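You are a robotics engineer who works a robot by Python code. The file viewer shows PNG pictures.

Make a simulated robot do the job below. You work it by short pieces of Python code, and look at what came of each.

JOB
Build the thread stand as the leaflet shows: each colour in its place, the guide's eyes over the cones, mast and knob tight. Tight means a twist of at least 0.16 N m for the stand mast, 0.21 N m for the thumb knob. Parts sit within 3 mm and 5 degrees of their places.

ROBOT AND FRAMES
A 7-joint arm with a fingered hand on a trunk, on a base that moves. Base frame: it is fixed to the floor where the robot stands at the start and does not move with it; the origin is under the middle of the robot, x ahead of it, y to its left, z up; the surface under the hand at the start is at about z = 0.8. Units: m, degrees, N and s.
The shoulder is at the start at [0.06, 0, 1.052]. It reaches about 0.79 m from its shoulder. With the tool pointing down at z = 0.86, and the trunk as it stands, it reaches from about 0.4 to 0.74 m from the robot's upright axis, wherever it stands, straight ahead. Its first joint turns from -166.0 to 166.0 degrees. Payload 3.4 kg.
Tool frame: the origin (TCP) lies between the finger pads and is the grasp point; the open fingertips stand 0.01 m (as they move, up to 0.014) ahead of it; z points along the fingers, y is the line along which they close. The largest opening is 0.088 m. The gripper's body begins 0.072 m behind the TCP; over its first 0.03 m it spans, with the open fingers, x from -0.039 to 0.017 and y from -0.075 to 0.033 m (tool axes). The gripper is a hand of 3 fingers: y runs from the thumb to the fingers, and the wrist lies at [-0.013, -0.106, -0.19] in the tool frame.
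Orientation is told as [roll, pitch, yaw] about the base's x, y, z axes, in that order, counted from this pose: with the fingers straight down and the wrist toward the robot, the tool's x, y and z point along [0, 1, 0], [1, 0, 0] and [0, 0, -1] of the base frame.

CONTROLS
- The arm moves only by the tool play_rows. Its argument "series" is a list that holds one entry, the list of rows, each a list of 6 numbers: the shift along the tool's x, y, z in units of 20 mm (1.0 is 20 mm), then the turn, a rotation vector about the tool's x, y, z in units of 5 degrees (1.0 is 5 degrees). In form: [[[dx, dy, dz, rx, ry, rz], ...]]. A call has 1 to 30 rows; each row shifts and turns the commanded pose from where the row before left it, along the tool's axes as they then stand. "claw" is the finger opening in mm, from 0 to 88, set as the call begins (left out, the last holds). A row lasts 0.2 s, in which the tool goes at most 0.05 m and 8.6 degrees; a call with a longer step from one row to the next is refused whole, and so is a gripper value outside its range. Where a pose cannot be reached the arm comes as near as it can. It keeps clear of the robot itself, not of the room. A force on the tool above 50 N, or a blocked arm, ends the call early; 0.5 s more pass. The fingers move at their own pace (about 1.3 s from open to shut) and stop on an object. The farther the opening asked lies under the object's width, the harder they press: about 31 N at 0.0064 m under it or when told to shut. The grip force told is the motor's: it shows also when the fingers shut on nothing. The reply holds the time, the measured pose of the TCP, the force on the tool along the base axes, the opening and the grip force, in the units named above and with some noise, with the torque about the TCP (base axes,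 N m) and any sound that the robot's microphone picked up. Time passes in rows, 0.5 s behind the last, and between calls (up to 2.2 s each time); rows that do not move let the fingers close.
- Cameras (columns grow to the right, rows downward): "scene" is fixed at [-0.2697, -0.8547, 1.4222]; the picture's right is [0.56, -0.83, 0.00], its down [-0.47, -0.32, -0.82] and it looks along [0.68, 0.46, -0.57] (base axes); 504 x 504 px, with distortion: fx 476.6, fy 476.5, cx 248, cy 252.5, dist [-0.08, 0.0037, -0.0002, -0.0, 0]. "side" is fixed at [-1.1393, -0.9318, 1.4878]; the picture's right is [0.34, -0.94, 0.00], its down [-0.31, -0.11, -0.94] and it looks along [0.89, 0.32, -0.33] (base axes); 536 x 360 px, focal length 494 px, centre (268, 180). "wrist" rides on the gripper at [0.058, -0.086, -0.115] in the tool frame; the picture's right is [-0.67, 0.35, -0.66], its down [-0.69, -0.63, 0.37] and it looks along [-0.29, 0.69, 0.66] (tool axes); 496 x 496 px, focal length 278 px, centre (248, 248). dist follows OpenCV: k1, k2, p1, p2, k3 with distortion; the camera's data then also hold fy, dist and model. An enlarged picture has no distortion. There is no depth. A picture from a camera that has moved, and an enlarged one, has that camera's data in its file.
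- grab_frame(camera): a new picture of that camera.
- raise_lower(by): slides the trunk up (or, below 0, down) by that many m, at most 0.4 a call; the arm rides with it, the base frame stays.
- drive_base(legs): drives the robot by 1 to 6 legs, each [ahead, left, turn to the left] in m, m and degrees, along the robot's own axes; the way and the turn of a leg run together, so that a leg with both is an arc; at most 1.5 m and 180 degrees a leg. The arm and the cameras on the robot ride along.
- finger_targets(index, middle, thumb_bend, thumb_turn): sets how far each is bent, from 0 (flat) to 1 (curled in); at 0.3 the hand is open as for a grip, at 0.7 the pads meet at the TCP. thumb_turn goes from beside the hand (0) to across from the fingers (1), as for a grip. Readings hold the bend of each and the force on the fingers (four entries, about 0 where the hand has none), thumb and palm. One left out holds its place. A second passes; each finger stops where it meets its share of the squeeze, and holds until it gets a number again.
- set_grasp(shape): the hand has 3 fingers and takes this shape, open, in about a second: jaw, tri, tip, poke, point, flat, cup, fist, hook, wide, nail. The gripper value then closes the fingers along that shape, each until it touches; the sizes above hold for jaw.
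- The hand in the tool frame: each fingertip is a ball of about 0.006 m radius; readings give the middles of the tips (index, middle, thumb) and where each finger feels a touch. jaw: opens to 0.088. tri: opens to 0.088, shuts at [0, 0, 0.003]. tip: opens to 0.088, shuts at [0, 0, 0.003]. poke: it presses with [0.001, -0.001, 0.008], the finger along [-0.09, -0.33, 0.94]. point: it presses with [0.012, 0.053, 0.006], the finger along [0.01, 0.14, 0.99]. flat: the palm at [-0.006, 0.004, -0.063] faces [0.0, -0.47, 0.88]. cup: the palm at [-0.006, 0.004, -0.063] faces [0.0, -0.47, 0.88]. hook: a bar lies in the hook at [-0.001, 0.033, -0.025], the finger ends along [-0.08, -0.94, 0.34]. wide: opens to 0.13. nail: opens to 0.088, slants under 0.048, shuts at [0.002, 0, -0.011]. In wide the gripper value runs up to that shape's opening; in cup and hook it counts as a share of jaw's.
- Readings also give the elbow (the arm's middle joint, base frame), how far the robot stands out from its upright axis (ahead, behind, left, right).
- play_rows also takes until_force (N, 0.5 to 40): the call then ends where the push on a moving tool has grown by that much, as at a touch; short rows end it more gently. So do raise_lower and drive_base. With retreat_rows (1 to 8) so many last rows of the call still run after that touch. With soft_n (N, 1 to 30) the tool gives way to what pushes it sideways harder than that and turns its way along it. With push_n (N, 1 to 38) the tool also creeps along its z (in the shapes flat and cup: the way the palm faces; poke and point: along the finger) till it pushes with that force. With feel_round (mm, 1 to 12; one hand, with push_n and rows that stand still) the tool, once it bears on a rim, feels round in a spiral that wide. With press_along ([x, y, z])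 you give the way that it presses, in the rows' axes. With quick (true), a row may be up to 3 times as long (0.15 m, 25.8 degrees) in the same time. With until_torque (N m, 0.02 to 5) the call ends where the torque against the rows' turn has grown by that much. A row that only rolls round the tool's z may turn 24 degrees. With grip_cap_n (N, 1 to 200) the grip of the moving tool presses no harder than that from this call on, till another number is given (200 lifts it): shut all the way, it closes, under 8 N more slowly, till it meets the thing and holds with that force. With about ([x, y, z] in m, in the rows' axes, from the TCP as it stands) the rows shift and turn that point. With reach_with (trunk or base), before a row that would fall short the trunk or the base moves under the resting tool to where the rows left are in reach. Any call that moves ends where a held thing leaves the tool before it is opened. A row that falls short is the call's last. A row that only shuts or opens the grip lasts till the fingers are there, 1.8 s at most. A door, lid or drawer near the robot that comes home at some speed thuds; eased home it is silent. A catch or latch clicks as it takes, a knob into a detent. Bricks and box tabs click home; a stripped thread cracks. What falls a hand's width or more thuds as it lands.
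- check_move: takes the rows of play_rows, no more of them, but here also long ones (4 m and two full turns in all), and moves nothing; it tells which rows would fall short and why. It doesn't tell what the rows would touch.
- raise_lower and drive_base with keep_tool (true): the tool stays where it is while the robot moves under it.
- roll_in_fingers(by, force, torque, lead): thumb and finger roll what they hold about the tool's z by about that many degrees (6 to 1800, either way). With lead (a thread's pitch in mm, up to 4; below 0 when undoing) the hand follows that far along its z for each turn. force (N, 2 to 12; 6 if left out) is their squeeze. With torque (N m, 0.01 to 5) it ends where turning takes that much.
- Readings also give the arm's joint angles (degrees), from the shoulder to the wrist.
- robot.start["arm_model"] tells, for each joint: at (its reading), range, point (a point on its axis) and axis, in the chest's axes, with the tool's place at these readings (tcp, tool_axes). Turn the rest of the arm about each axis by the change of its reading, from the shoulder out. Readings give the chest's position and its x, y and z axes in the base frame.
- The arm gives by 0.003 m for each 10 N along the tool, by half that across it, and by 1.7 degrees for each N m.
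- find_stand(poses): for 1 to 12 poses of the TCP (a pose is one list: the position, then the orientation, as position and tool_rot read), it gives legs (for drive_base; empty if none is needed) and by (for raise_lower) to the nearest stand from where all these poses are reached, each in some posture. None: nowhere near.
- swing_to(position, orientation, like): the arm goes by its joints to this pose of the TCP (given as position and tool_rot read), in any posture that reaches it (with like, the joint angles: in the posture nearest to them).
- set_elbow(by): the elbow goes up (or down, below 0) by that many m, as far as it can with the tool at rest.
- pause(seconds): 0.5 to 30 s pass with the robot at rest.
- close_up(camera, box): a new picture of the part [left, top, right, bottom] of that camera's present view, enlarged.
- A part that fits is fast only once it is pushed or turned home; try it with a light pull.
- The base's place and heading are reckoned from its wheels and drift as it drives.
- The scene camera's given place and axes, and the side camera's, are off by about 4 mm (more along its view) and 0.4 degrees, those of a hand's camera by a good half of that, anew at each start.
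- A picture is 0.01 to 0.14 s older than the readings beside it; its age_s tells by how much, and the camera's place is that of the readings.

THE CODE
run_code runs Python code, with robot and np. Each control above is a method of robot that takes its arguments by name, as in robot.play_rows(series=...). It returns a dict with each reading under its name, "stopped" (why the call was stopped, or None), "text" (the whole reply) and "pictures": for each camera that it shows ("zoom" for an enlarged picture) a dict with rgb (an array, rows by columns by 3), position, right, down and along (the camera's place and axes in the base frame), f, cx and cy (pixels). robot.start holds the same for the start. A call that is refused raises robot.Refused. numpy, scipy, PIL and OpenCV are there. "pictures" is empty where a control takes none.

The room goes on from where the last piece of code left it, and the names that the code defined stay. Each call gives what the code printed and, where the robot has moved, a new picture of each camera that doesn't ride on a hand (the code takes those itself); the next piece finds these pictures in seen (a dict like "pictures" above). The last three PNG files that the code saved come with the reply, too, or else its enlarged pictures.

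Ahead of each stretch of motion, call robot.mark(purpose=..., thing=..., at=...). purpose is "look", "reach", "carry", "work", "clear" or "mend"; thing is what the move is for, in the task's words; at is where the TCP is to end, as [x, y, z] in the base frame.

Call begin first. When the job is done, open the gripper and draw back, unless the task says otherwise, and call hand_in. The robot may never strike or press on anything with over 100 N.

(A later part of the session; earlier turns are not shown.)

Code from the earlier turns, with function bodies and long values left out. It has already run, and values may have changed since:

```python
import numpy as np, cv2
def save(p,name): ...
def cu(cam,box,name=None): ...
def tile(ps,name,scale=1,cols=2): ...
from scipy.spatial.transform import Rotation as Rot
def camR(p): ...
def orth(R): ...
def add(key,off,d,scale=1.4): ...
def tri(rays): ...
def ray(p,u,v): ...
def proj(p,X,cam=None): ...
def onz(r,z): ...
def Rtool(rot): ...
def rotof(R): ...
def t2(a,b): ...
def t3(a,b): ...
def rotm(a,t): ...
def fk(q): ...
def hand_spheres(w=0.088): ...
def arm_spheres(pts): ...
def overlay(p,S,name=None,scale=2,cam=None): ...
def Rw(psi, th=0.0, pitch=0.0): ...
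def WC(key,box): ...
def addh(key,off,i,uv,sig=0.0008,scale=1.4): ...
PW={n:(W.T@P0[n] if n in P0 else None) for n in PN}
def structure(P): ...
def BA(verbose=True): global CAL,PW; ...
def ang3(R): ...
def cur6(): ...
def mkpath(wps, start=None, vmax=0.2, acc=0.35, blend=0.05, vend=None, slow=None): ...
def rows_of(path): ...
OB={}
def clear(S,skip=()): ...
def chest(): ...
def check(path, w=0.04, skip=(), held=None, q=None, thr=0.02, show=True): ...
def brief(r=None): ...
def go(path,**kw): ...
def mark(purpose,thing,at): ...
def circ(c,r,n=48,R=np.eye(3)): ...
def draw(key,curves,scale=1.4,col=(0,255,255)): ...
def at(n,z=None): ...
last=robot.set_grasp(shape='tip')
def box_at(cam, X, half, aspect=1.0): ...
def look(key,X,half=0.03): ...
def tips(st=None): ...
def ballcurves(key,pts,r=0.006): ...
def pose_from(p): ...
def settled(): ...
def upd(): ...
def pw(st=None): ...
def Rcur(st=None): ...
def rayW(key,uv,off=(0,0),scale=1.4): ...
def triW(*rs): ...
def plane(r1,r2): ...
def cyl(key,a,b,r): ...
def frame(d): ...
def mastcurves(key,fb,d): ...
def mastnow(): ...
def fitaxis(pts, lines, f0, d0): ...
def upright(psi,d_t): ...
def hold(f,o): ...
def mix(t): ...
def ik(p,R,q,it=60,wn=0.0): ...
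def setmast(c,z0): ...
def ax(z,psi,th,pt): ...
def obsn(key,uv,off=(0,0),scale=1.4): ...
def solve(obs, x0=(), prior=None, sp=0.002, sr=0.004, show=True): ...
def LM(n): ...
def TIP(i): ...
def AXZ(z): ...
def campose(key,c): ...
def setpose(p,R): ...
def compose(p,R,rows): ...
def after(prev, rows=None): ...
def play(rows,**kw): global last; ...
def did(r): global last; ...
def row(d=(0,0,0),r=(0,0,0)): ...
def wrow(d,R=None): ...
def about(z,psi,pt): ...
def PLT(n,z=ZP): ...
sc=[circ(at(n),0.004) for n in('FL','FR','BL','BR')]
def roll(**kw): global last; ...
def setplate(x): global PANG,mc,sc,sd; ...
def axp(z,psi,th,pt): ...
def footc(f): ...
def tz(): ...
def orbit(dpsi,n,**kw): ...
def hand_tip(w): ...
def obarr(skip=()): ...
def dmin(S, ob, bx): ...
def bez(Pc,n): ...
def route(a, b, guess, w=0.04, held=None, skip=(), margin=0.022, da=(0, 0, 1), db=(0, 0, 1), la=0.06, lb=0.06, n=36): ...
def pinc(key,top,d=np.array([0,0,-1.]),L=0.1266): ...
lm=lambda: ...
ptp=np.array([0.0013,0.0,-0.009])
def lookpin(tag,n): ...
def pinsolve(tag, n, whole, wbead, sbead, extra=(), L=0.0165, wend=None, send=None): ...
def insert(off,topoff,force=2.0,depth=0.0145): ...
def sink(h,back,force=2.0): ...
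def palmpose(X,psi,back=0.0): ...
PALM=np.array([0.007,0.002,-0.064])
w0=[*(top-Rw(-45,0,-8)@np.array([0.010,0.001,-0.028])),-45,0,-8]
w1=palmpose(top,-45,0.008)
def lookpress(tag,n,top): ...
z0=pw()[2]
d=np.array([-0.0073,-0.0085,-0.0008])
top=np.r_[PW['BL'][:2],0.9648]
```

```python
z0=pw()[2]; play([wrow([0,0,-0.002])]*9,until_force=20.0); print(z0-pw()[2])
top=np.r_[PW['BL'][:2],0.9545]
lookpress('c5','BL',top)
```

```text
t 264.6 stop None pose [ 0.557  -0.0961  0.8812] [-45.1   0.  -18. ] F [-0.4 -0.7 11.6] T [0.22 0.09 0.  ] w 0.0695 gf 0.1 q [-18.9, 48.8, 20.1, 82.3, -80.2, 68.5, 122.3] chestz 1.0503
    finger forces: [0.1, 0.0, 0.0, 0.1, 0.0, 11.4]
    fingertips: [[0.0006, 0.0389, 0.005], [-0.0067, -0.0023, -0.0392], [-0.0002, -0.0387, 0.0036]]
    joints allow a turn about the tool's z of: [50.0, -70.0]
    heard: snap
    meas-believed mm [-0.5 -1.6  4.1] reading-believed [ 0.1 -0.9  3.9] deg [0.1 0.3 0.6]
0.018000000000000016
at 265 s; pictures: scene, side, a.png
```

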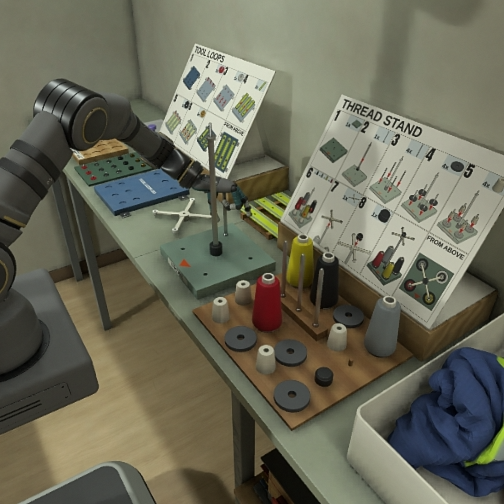

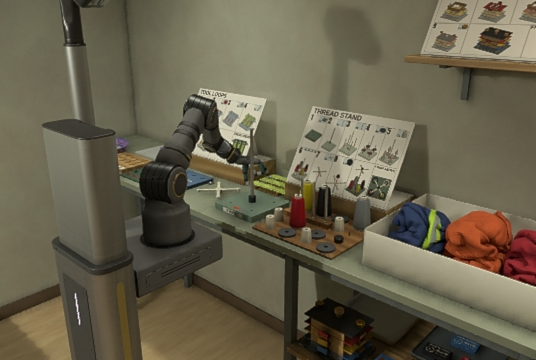

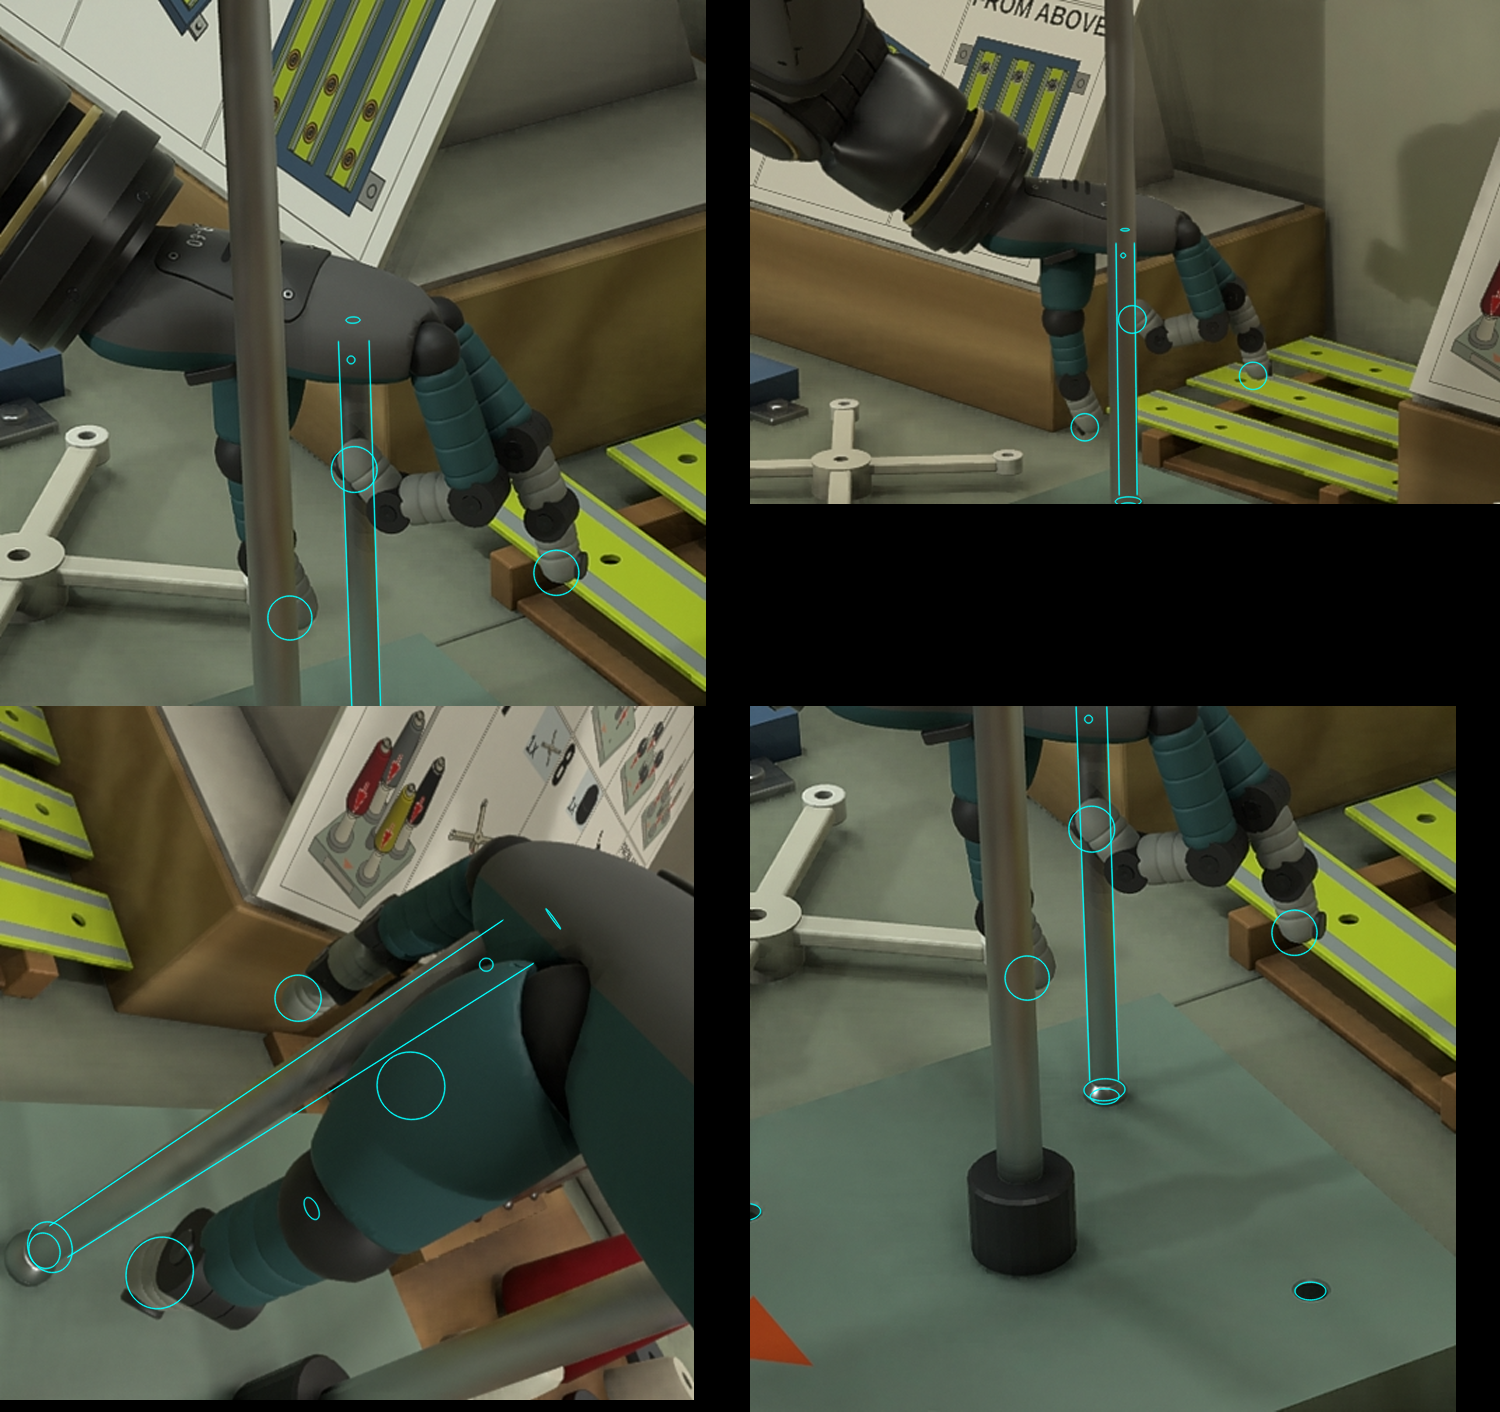

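```python
OB['pBL']=(PW['BL'][0],PW['BL'][1],0.8257,0.954,0.004,0.004)
c0=cur6(); up=c0.copy(); up[2]=0.965
pA=mkpath([up],vmax=0.12); check(pA,w=0.066,skip=('pBL',),thr=0.03)
def pingrasp(n,psi): return [*(PW[n]-Rw(psi)@np.array([0.0004,-0.0007,-0.009])),psi,0,0]
g=pingrasp('pin2',5); print(g)
import time; t=time.time()
wps=route(up,g,[[0.44,-0.05,1.01,-25,0],[0.36,-0.15,1.02,-5,0],[0.44,-0.29,1.02,5,0]],w=0.05,skip=('pin2',),la=0.025,lb=0.05)
pB=mkpath(wps,start=up,vmax=0.22,slow=(0.02,0.05)); print(np.round(pB,3)); check(pB,w=0.05,skip=('pin2',),thr=0.03); print(time.time()-t)
```

```text
rows 6 ikerr 0.0 qend [-27  39  10  80 -68  68 111] margin 46.0 {}
[np.float64(0.5303038136072893), np.float64(-0.33018414565463833), np.float64(0.9449294876373654), 5, 0, 0]
route len, slack [ 0.449 -0.   ]
[[  0.557  -0.096   0.965 -45.099   0.02  -17.974]
 [  0.553  -0.093   0.968 -44.449  -0.225 -17.846]
 [  0.539  -0.084   0.969 -42.239  -0.976 -17.36 ]
 [  0.513  -0.073   0.967 -38.512  -1.995 -16.388]
 [  0.478  -0.068   0.965 -33.754  -2.831 -14.845]
 [  0.446  -0.078   0.964 -29.036  -3.061 -12.915]
 [  0.427  -0.1     0.964 -24.878  -2.753 -10.889]
 [  0.423  -0.133   0.963 -20.682  -2.143  -8.721]
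 [  0.433  -0.168   0.961 -16.593  -1.546  -6.749]
 [  0.451  -0.202   0.959 -12.621  -1.096  -5.079]
 [  0.471  -0.234   0.958  -8.568  -0.769  -3.618]
 [  0.493  -0.265   0.958  -4.341  -0.517  -2.308]
 [  0.511  -0.293   0.958  -0.348  -0.314  -1.23 ]
 [  0.522  -0.312   0.958   2.375  -0.169  -0.573]
 [  0.526  -0.321   0.956   3.739  -0.088  -0.267]
 [  0.529  -0.328   0.95    4.627  -0.028  -0.077]
 [  0.53   -0.33    0.945   5.      0.      0.   ]]
rows 16 ikerr 0.0 qend [ 37  23  27 103   4  21 -24] margin 17.0 {'pBL': (5, 0), 'mast': (19, 4), 'red': (27, 15), 'yel': (29, 15)}
20.505419492721558
at 265 s; pictures: none, as the robot has not moved
```

```python
wps=[[0.557,-0.0961,0.985,-45,0,-18],[0.44,-0.06,0.99,-28,0,-12],[0.405,-0.14,0.99,-15,0,-6],[0.47,-0.26,0.985,0,0,0],[g[0],g[1],0.985,5,0,0],g]
pB=mkpath(wps,vmax=0.22,blend=[0.025,0.06,0.06,0.06,0.025],slow=(0.015,0.04)); print(np.round(pB,3)); check(pB[:6],w=0.066,skip=('pBL',),thr=0.03); check(pB[5:],w=0.03,skip=('pin2',),thr=0.03)
```

```text
[[  0.557  -0.096   0.881 -45.099   0.02  -17.974]
 [  0.557  -0.096   0.888 -45.093   0.019 -17.976]
 [  0.557  -0.096   0.908 -45.074   0.015 -17.981]
 [  0.557  -0.096   0.941 -45.042   0.009 -17.989]
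 [  0.556  -0.096   0.97  -44.88    0.003 -17.949]
 [  0.546  -0.093   0.984 -43.415   0.    -17.44 ]
 [  0.525  -0.086   0.986 -40.306   0.    -16.343]
 [  0.494  -0.077   0.988 -35.787   0.    -14.748]
 [  0.462  -0.071   0.989 -30.79    0.    -12.924]
 [  0.437  -0.08    0.99  -25.824   0.    -10.915]
 [  0.421  -0.104   0.99  -20.81    0.     -8.683]
 [  0.415  -0.137   0.99  -15.843   0.     -6.46 ]
 [  0.423  -0.171   0.989 -11.198   0.     -4.49 ]
 [  0.439  -0.204   0.987  -7.062   0.     -2.825]
 [  0.458  -0.236   0.986  -3.102   0.     -1.301]
 [  0.479  -0.269   0.985   0.309   0.     -0.29 ]
 [  0.503  -0.299   0.985   2.765   0.      0.   ]
 [  0.521  -0.319   0.984   4.224   0.      0.   ]
 [  0.529  -0.329   0.971   4.922   0.      0.   ]
 [  0.53   -0.33    0.958   5.      0.      0.   ]
 [  0.53   -0.33    0.95    5.      0.      0.   ]
 [  0.53   -0.33    0.945   5.      0.      0.   ]]
rows 5 ikerr 0.0 qend [-25  35  13  83 -68  69 109] margin 45.0 {'mast': (27, 4)}
rows 16 ikerr 0.0 qend [ 14  21   0 103  30  23 -44] margin 17.0 {'mast': (15, 2), 'pBL': (25, 0)}
at 265 s; pictures: none, as the robot has not moved
```

```python
up=[0.557,-0.0961,0.972,-45,0,-18]
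mark('clear','pin',up); go(mkpath([up],vmax=0.15))
wps=[[0.44,-0.052,0.992,-28,0,-12],[0.393,-0.14,0.992,-15,0,-6],[0.465,-0.262,0.985,0,0,0],[g[0],g[1],0.985,5,0,0],g]
pB=mkpath(wps,vmax=0.22,blend=[0.06,0.06,0.06,0.025],slow=(0.015,0.04)); check(pB,w=0.04,skip=('pin2',),thr=0.03)
mark('reach','pin',g); go(pB,claw=20)
def lookgrasp(tag,n):
    look('w_'+tag,PW[n]-[0,0,0.006],0.025); look('s_'+tag,PW[n]-[0,0,0.006],0.03); look('d_'+tag,PW[n]-[0,0,0.006],0.03); look('s_'+tag+'p',PW['BL']+[0,0,0.06],0.085)
    tile([draw(k,pinc(k,PW[n],np.array([0,0,-1.]))+ballcurves(k,tips())) for k in('w_'+tag,'s_'+tag,'d_'+tag)]+[draw('s_'+tag+'p',pinc('s_'+tag+'p',PW['BL']+[0,0,0.1286],np.array([0,0,-1.])))],'a.png')
lookgrasp('g2','pin2'); print(last['fingertips'])
```

```text
t 266.3 stop None pose [ 0.557  -0.0961  0.972 ] [-45.   0. -18.] F [ 1.2 -0.2  0.8] T [-0.01  0.03  0.02] w 0.0695 gf 0.1 q [-17.9, 39.5, 21.9, 80.8, -74.3, 72.4, 111.6] chestz 1.0497
    finger forces: [0.1, 0.0, 0.0, 0.0, 0.0, 0.1]
    fingertips: [[0.0006, 0.0389, 0.005], [-0.0067, -0.0023, -0.0392], [-0.0002, -0.0387, 0.0036]]
    joints allow a turn about the tool's z of: [50.0, -160.0]
    meas-believed mm [-1.7 -2.  -2.7] reading-believed [-0.2 -2.  -2.3] deg [0.1 0.  0.3]
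rows 18 ikerr 0.0 qend [  4  21 -12 104  39  25 -50] margin 15.0 {'pBL': (5, 0), 'mast': (19, 3), 'red': (30, 17)}
t 270.3 stop None pose [ 0.5303 -0.3302  0.9449] [5. 0. 0.] F [-0.4  0.4 -0.3] T [ 0.02 -0.    0.  ] w 0.02 gf 0.0 q [10.9, 21.7, -4.0, 102.9, 34.0, 23.9, -46.7] chestz 1.0497
    finger forces: [0.0, 0.0, 0.0, 0.1, 0.0, 0.0]
    fingertips: [[-0.0001, 0.0157, 0.003], [-0.0067, -0.0023, -0.0392], [-0.0002, -0.0165, 0.0021]]
    joints allow a turn about the tool's z of: [140.0, -100.0]
    meas-believed mm [ 0.4 -1.8 -3.1] reading-believed [ 0.5 -1.1 -1.7] deg [0.  0.1 0.2]
[[-0.0001, 0.0157, 0.003], [-0.0067, -0.0023, -0.0392], [-0.0002, -0.0165, 0.0021]]
at 270 s; pictures: scene, side, a.png
```

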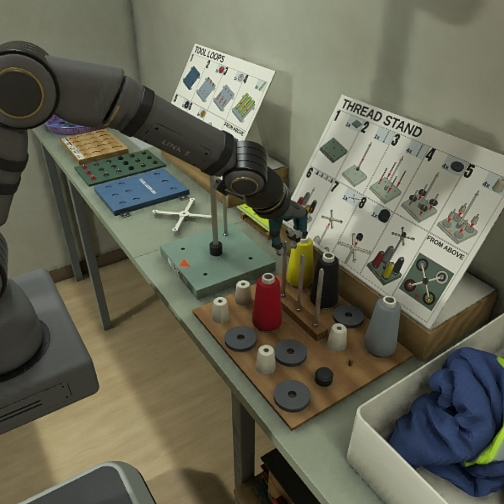

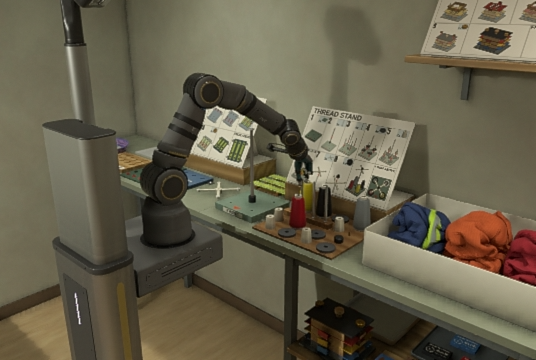

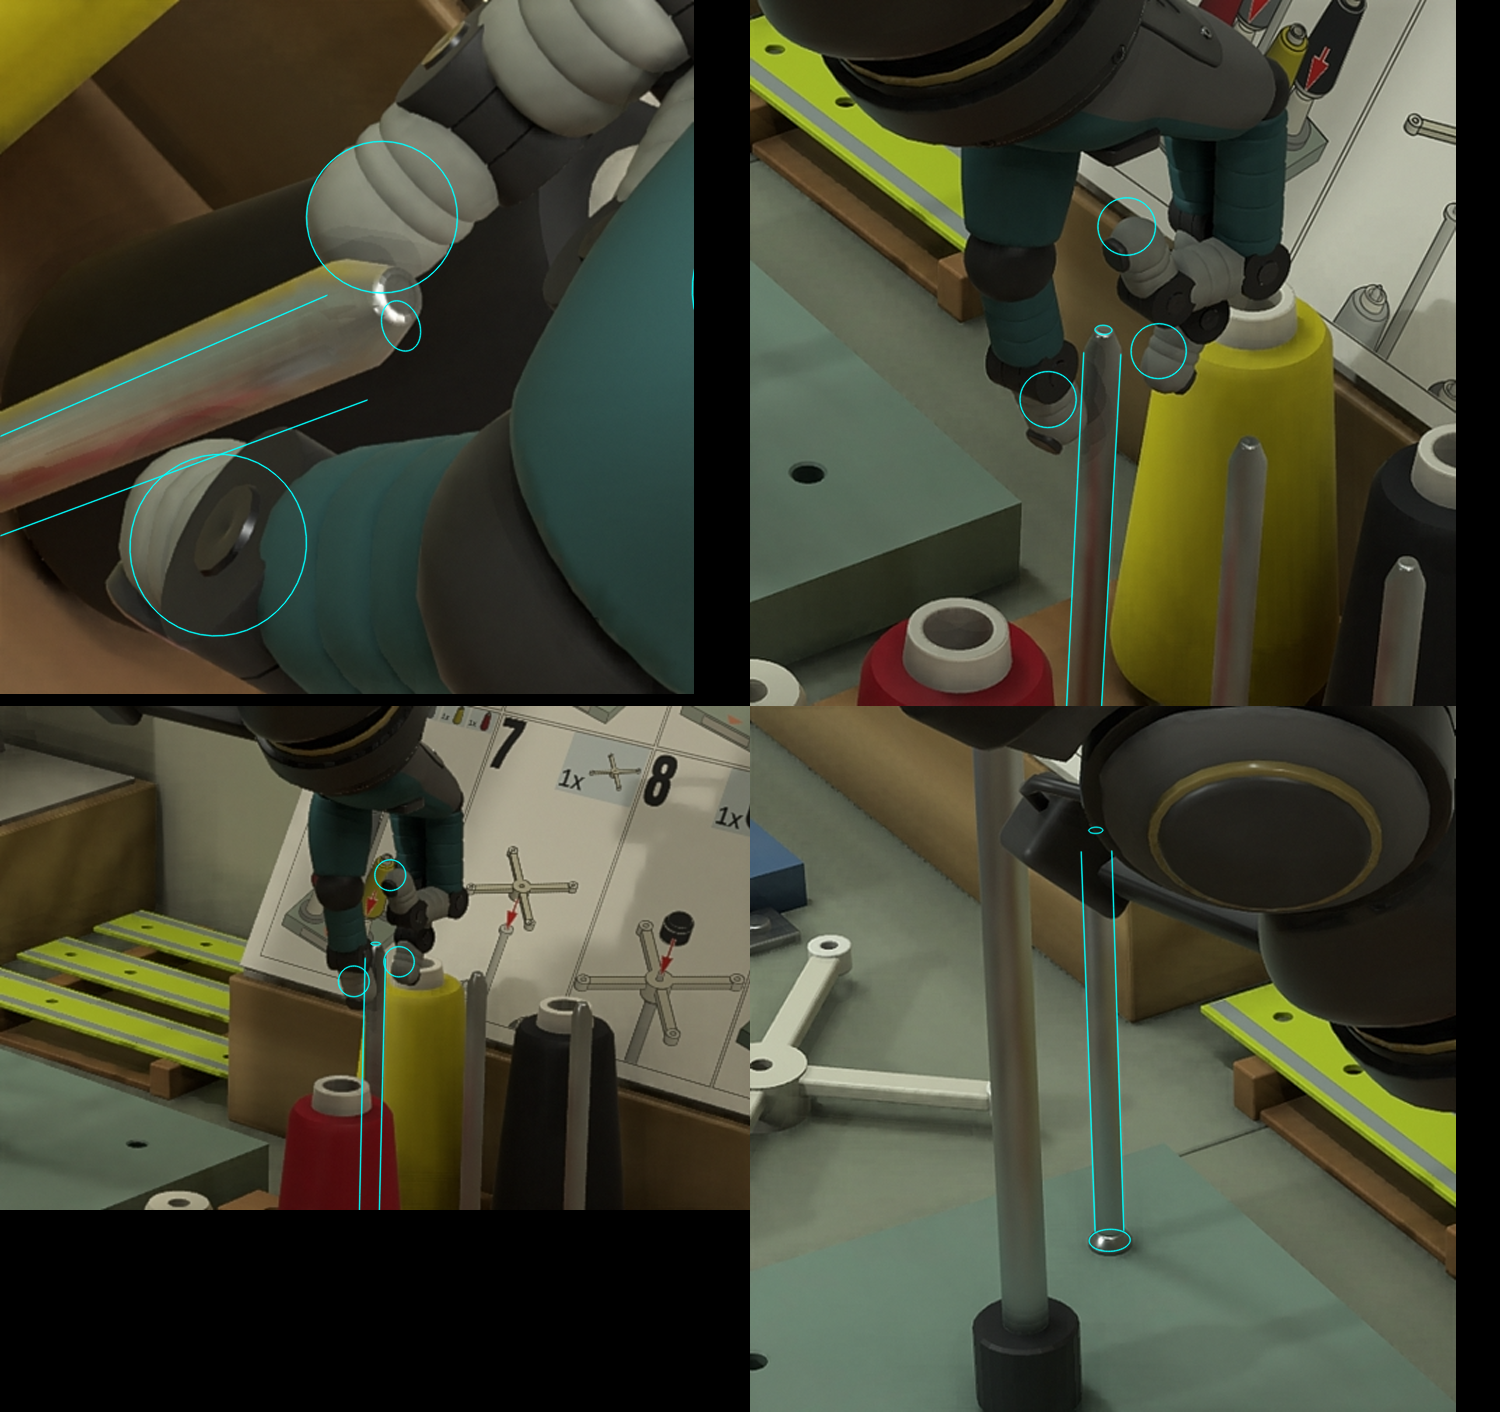

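```python
pinax=lambda n:(lambda x,p,R:(PW[n],np.array([0,0,1.])))
x,p,R=solve([(obsn('w_g2',(400,293)),LM('pin2'),1.5e-4),(obsn('w_g2',(0,459)),pinax('pin2'),3e-4),(obsn('s_g2',(1169,366),(750,0)),TIP(0),7e-4),(obsn('s_g2',(1054,421),(750,0)),TIP(2),7e-4)],sp=0.003)
print('pin top in tool',R.T@(PW['pin2']-p)*1000)
print(settled())
```

```text
hand err mm [ 0.6 -2.7 -2.9] deg [-0.01 -0.01 -0.01] res [ 0.  -0.   0.  -0.3  0.3  0.7 -1.1]
pin top in tool [  3.1403  -1.0156 -11.9246]
[ 0.5307 -0.332   0.9419  5.044   0.1174  0.2487]
at 270 s; pictures: none, as the robot has not moved
```

```python
setpose(p,Rw(5,0,0))
d=np.array(g[:3])-pw(); print(d)
mark('reach','pin',g); play([wrow(d/2)]*2,claw=20); play([row()]*2,claw=0,grip_cap_n=5)
lookgrasp('g2b','pin2')
```

```text
[-0.0006  0.0027  0.0029]
t 271.1 stop None pose [ 0.5303 -0.3302  0.9449] [5. 0. 0.] F [ 1.  -0.1 -0.3] T [ 0.01 -0.02 -0.03] w 0.02 gf 0.0 q [10.2, 21.3, -4.4, 102.9, 33.5, 24.0, -45.8] chestz 1.0497
    finger forces: [0.0, 0.0, 0.0, 0.0, 0.0, 0.0]
    fingertips: [[-0.0001, 0.0157, 0.003], [-0.0067, -0.0023, -0.0392], [-0.0002, -0.0165, 0.0021]]
    joints allow a turn about the tool's z of: [140.0, -100.0]
    meas-believed mm [0.6 1.6 0.4] reading-believed [0.8 1.  0.7] deg [0.  0.2 0.2]
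t 272.8 stop None pose [ 0.5303 -0.3302  0.9449] [5. 0. 0.] F [-0.1 -0.2 -0.4] T [ 0.01 -0.01 -0.04] w 0.0022 gf 4.4 q [10.2, 21.3, -4.4, 102.9, 33.5, 24.0, -45.7] chestz 1.0497
    mean force: [0.03, -0.01, 0.29]
    finger forces: [5.5, 0.0, 0.1, 0.0, 5.5, 0.0]
    fingertips: [[0.0008, 0.0059, 0.0039], [-0.0071, -0.0028, -0.0445], [-0.0004, -0.0095, 0.0019]]
    touch: [[0.0001, 0.0037, 0.0044], -, [-0.0007, -0.0055, 0.0024]]
    joints allow a turn about the tool's z of: [140.0, -100.0]
    meas-believed mm [0.6 1.6 0.4] reading-believed [0.8 1.  0.6] deg [0.  0.2 0.2]
at 273 s; pictures: scene, side, a.png
```

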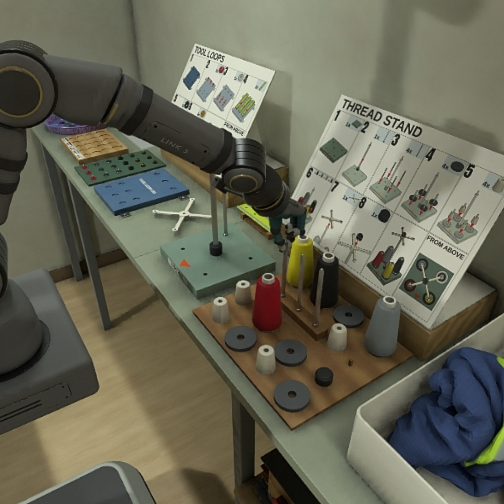

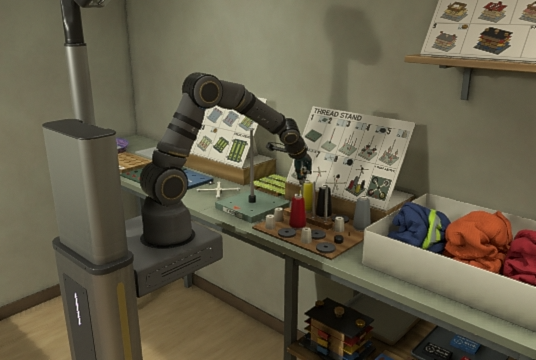

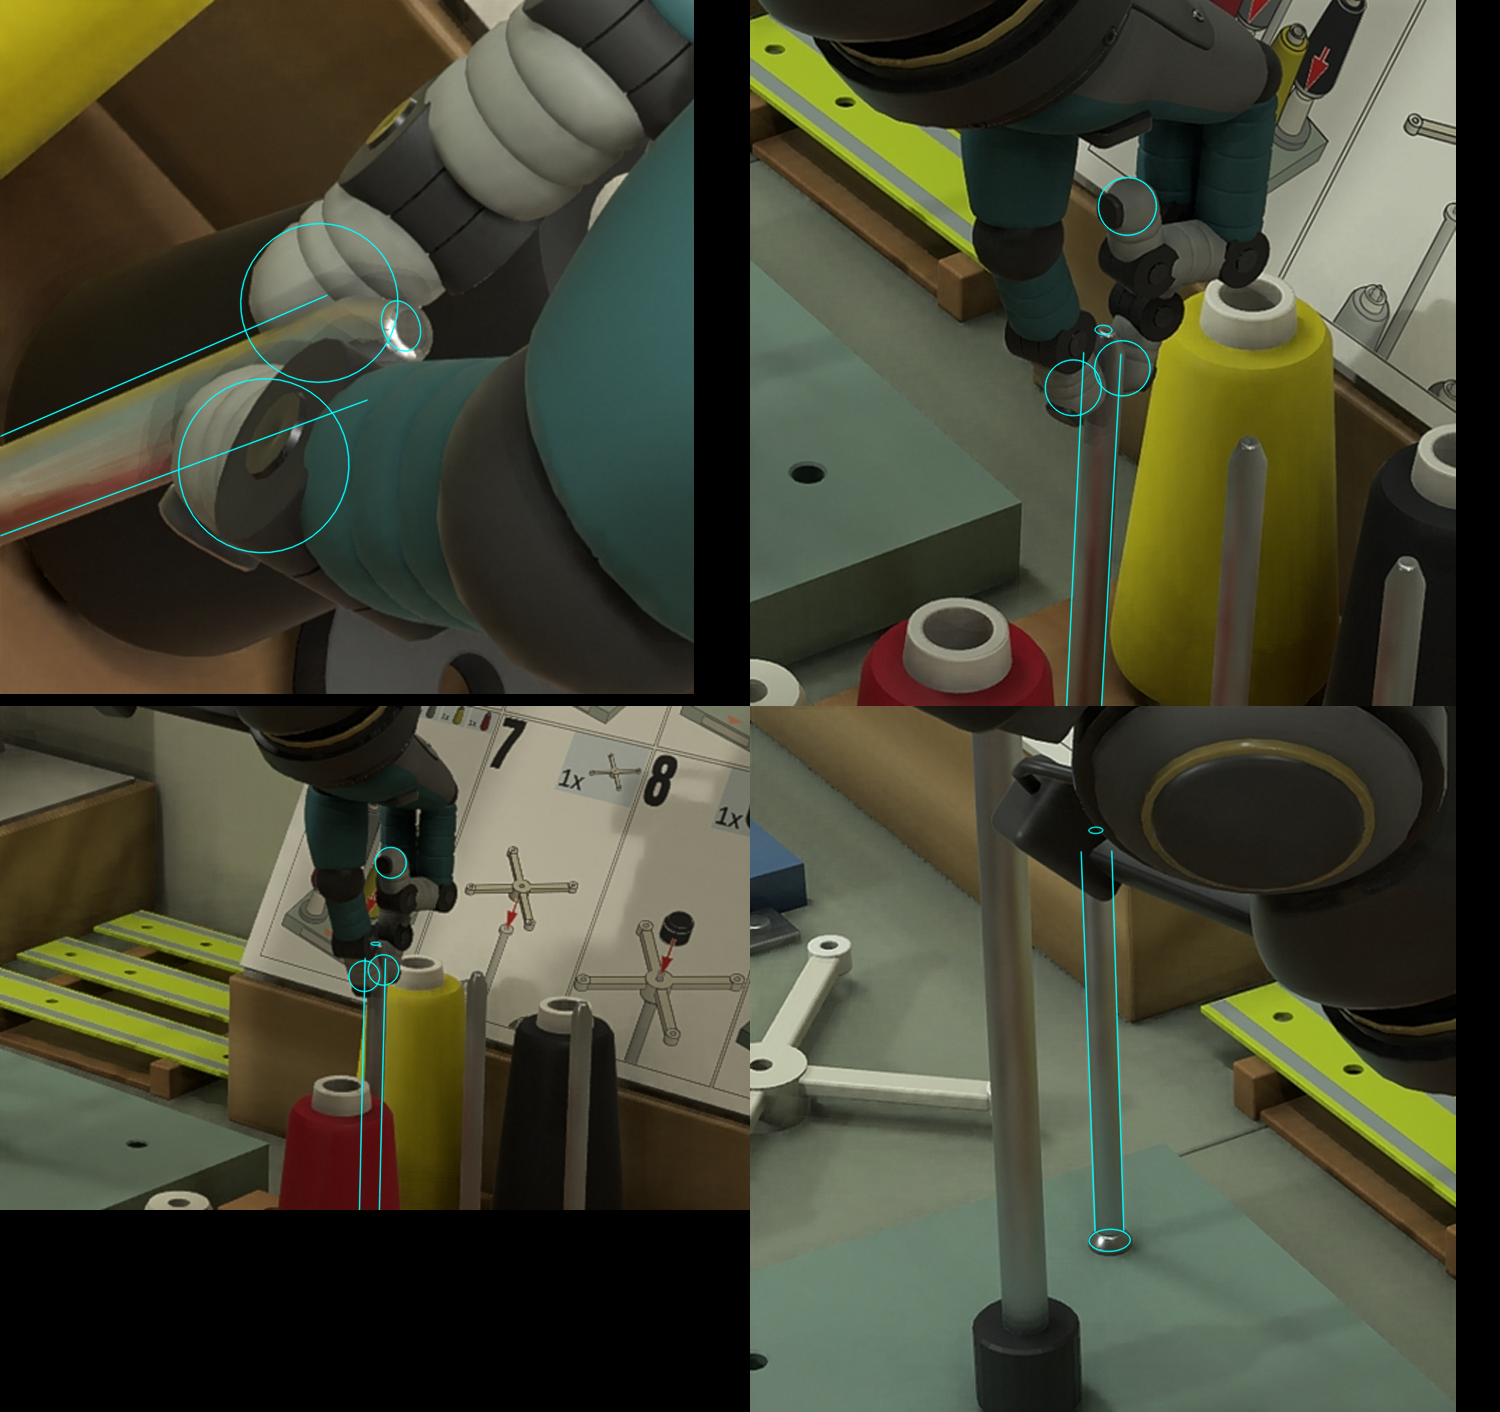

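```python
OB.pop('pin2',None)
def pinhover(n,psi,h=0.0035): return [*(PW[n]+[0,0,0.1446+h]-Rw(psi)@np.array([0.0005,-0.0005,-0.009])),psi,0,0]
hv=pinhover('FL',10); c0=cur6()
wps=[[c0[0],c0[1],1.003,5,0,0],[0.46,-0.245,1.003,5,0,0],[0.405,-0.15,0.995,8,0,0],[hv[0]-0.004,hv[1],0.988,10,0,0],hv]
pB=mkpath(wps,vmax=0.18,acc=0.3,blend=[0.025,0.06,0.06,0.02],slow=(0.012,0.04)); print(np.round(pB,3))
hp=np.array([[0,0,-z,0.0058] for z in np.arange(0.012,0.135,0.012)])
check(pB,w=0.01,held=hp,thr=0.03);
```

```text
[[ 0.53  -0.33   0.945  5.     0.     0.   ]
 [ 0.53  -0.33   0.95   5.     0.     0.   ]
 [ 0.53  -0.33   0.967  5.     0.     0.   ]
 [ 0.529 -0.329  0.989  5.     0.     0.   ]
 [ 0.522 -0.321  1.001  5.     0.     0.   ]
 [ 0.508 -0.304  1.003  5.     0.     0.   ]
 [ 0.488 -0.279  1.003  5.018  0.     0.   ]
 [ 0.467 -0.252  1.002  5.257  0.     0.   ]
 [ 0.448 -0.223  1.001  5.784  0.     0.   ]
 [ 0.431 -0.195  0.999  6.594  0.     0.   ]
 [ 0.418 -0.163  0.996  7.553  0.     0.   ]
 [ 0.416 -0.132  0.993  8.469  0.     0.   ]
 [ 0.425 -0.104  0.991  9.234  0.     0.   ]
 [ 0.433 -0.085  0.987  9.765  0.     0.   ]
 [ 0.438 -0.077  0.977  9.974  0.     0.   ]
 [ 0.44  -0.076  0.97  10.     0.     0.   ]
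 [ 0.441 -0.076  0.965 10.     0.     0.   ]]
rows 16 ikerr 0.0 qend [-11   6  16 119 -32  22  42] margin 19.0 {'H:holder': (-6, 0), 'H:plate': (1, 15), 'H:tray': (1, 0), 'H:table': (7, 0), 'H:adB': (17, 6), 'mast': (25, 11)}
at 273 s; pictures: none, as the robot has not moved
```

```python
mark('carry','pin',hv-np.array([0,0,0.009,0,0,0])); play(rows_of(pB)+[row()]*2)
lookpin('h2','FL')
```

```text
t 276.5 stop None pose [ 0.4409 -0.0762  0.9648] [10.  0.  0.] F [-0.3 -0.1 -0.7] T [0.01 0.   0.02] w 0.0 gf 5.1 q [-11.2, 6.3, 15.4, 119.0, -30.4, 21.6, 40.6] chestz 1.0497
    mean force: [0.12, -0.16, -0.64]
    finger forces: [5.4, 0.1, 0.0, 0.0, 5.4, 0.0]
    fingertips: [[0.0007, 0.0067, 0.0038], [-0.0068, -0.0027, -0.0488], [0.0006, -0.0084, 0.0029]]
    touch: [[-0.0008, 0.0027, 0.0039], -, [0.0015, -0.004, 0.0026]]
    joints allow a turn about the tool's z of: [150.0, 0.0]
    meas-believed mm [-0.4  0.3  1.9] reading-believed [-1.   0.2  1.6] deg [0.5 0.1 0.1]
at 277 s; pictures: scene, side, a.png
```

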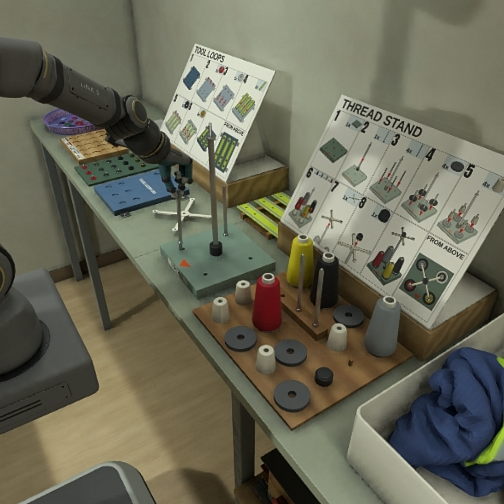

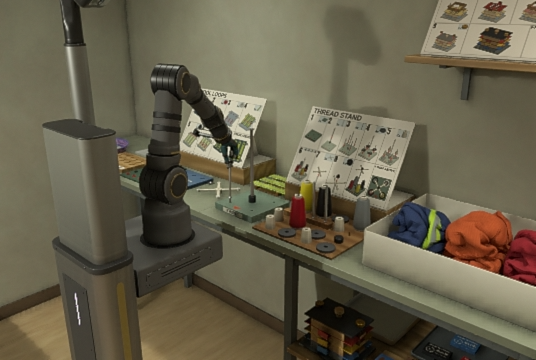

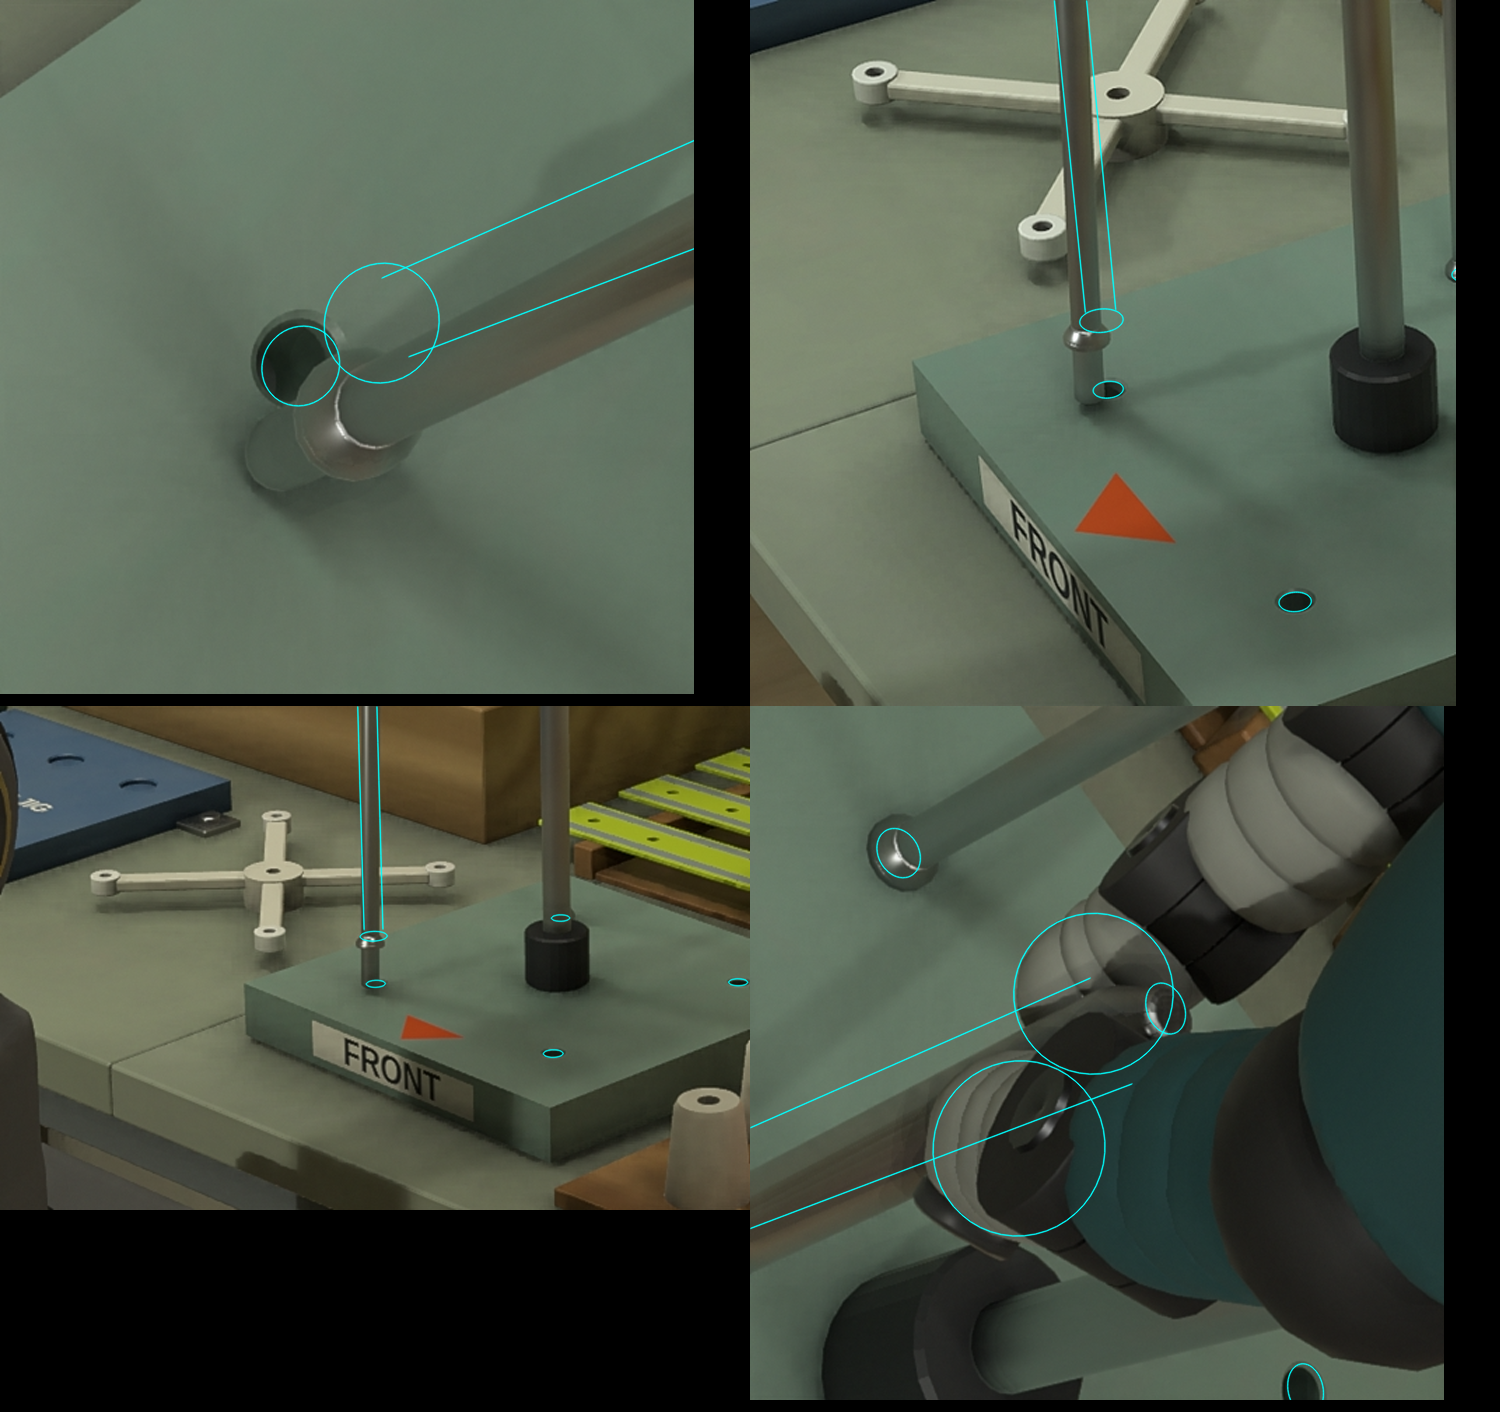

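```python
e,p,R=pinsolve('h2','FL',(298,358),(357,417),(1087,339),L=0.018,wend=(283,452),send=(1089,398))
```

```text
hand err mm [ 0.2 -0.8 -0.1] deg [-0.02  0.1   0.03] res [-0.2  0.1  0.2 -0.1 -0.3  0.1  0.   0.3 -0.1  0.2]
bead [-0.0071 -0.0048  0.0214] end [-0.0083 -0.0056  0.0034] top [0.0005 0.     0.148 ]
at 277 s; pictures: none, as the robot has not moved
```

```python
def plumb(n,e,p,R,h=0.003,nrow=3):
    # turn the hand about the pin's top so that the pin stands plumb over hole n, its end h above the plate
    setpose(p,R); top=p+R@ptp; d=PW[n]+e-top; L=np.linalg.norm(d); d/=L
    ax=np.cross(d,[0,0,-1.]); D=Rot.from_rotvec(ax/np.linalg.norm(ax)*np.arcsin(np.linalg.norm(ax))).as_matrix()
    R1=D@R; p1=PW[n]+[0,0,h+L]-R1@ptp; a=cur6(); b=np.r_[p1,ang3(R1)]
    play(rows_of(np.array([a+(b-a)*i/nrow for i in range(nrow+1)]))+[row()]*2)
plumb('FL',e,p,R); lookpin('h2b','FL')
```

```text
t 278.1 stop None pose [ 0.4411 -0.0767  0.9646] [10.1  1.6 -3.7] F [ 0.8  0.3 -1.2] T [-0.02 -0.02  0.05] w 0.0018 gf 4.6 q [-12.6, 4.3, 13.4, 123.1, -37.5, 15.5, 48.8] chestz 1.0497
    mean force: [-0.11, -0.08, -0.46]
    finger forces: [5.8, 0.0, 0.1, 0.0, 5.9, 0.0]
    fingertips: [[0.0025, 0.0063, 0.0043], [-0.0068, -0.0027, -0.0488], [-0.0002, -0.0091, 0.0035]]
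    touch: [[0.0008, 0.0036, 0.0031], -, [0.0002, -0.0047, 0.0034]]
    joints allow a turn about the tool's z of: [160.0, 0.0]
    meas-believed mm [-2.6  0.9  1.1] reading-believed [-1.5  1.2  1. ] deg [ 0.3  0.3 -0.2]
at 278 s; pictures: scene, side, a.png
```

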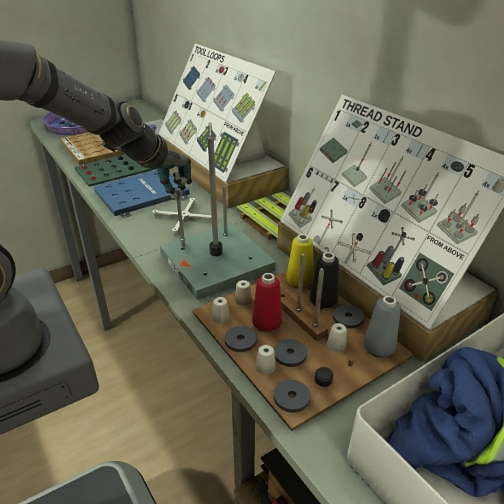

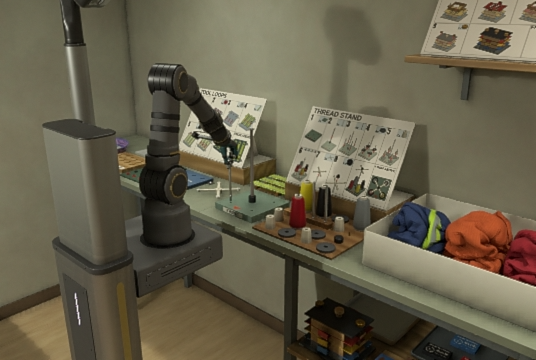

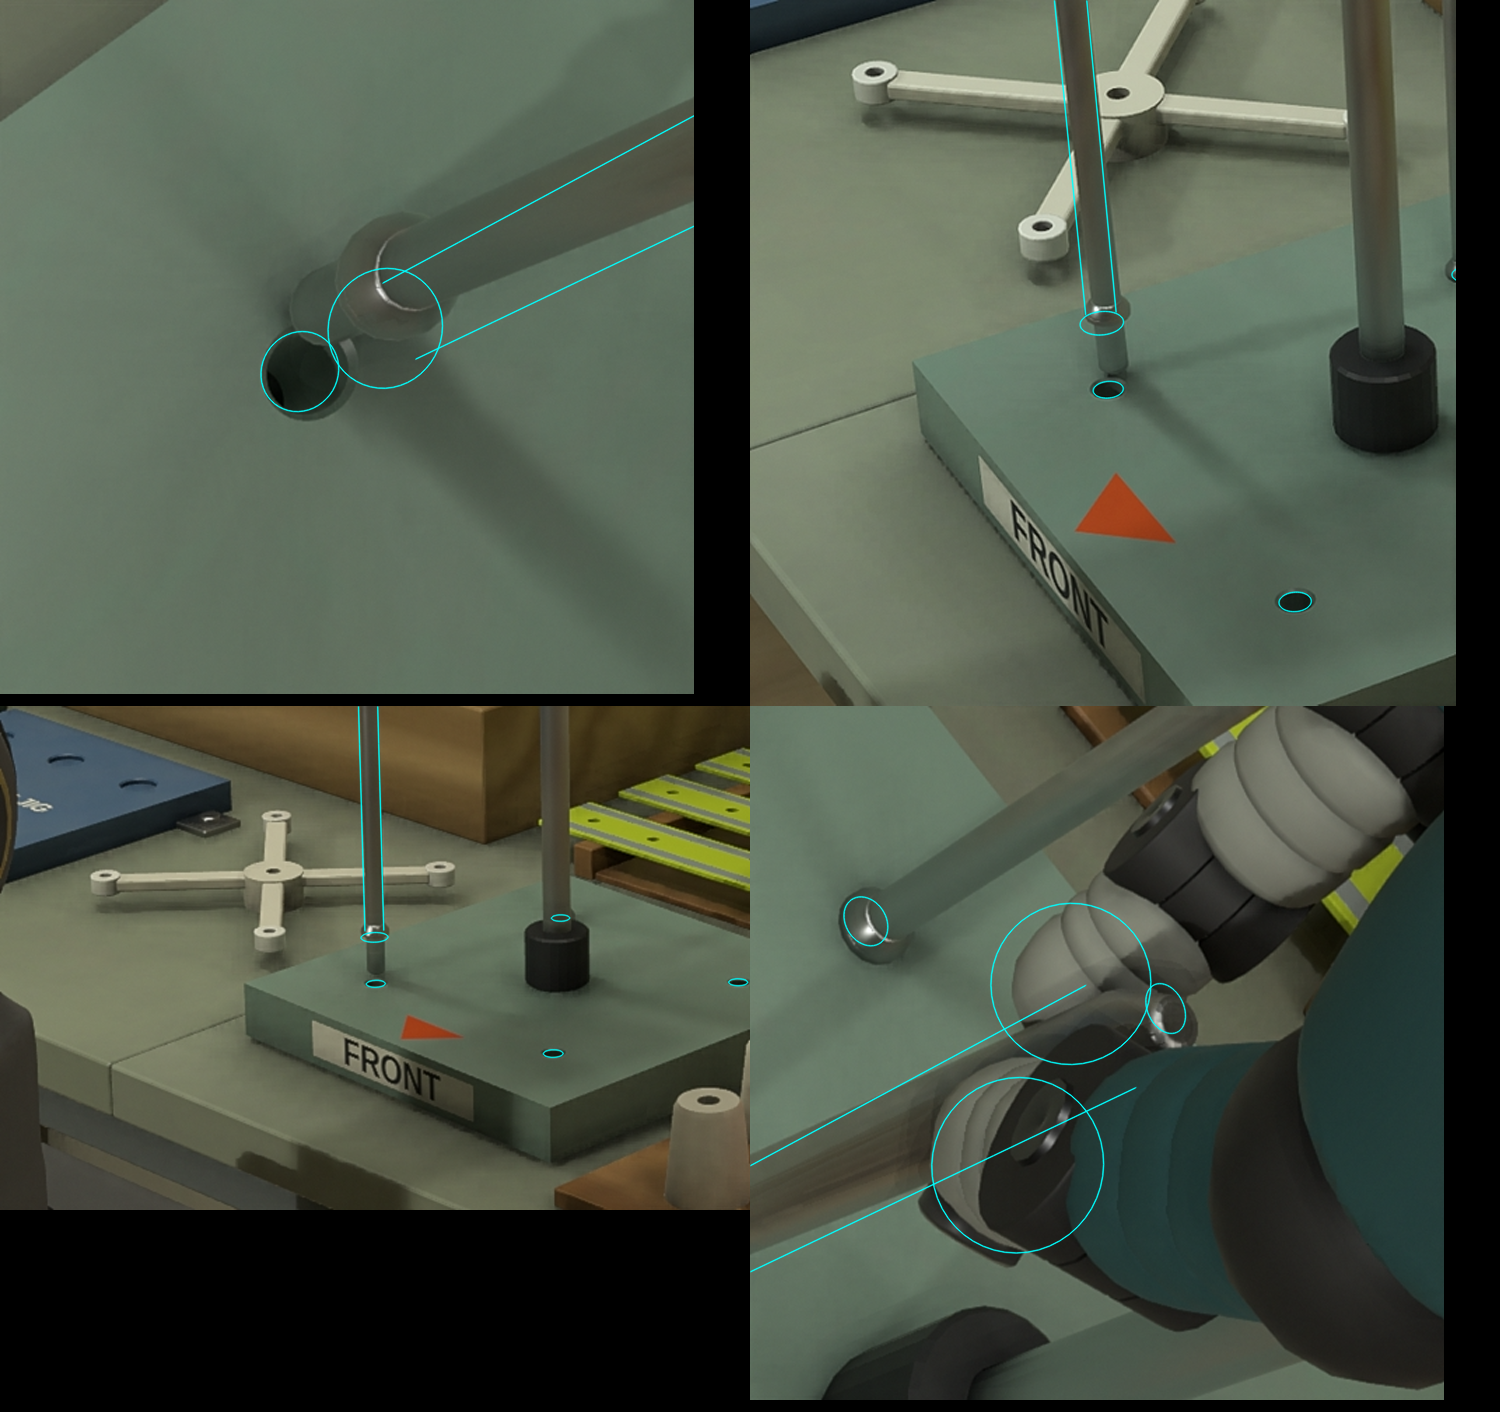

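```python
e,p,R=pinsolve('h2b','FL',(308,374),(396,276),(1108,310),L=0.018,wend=(328,305),send=(1113,368))
lookpin('h2c','FL')
```

```text
hand err mm [-0.4  0.8  0.4] deg [ 0.02  0.05 -0.  ] res [-0.   0.   0.1 -0.1 -0.1  0.2 -0.3  0.3  0.3 -0.6]
bead [0.0036 0.0038 0.0219] end [0.0042 0.0042 0.0039] top [-0.0003  0.0008  0.1483]
at 278 s; pictures: a.png
```

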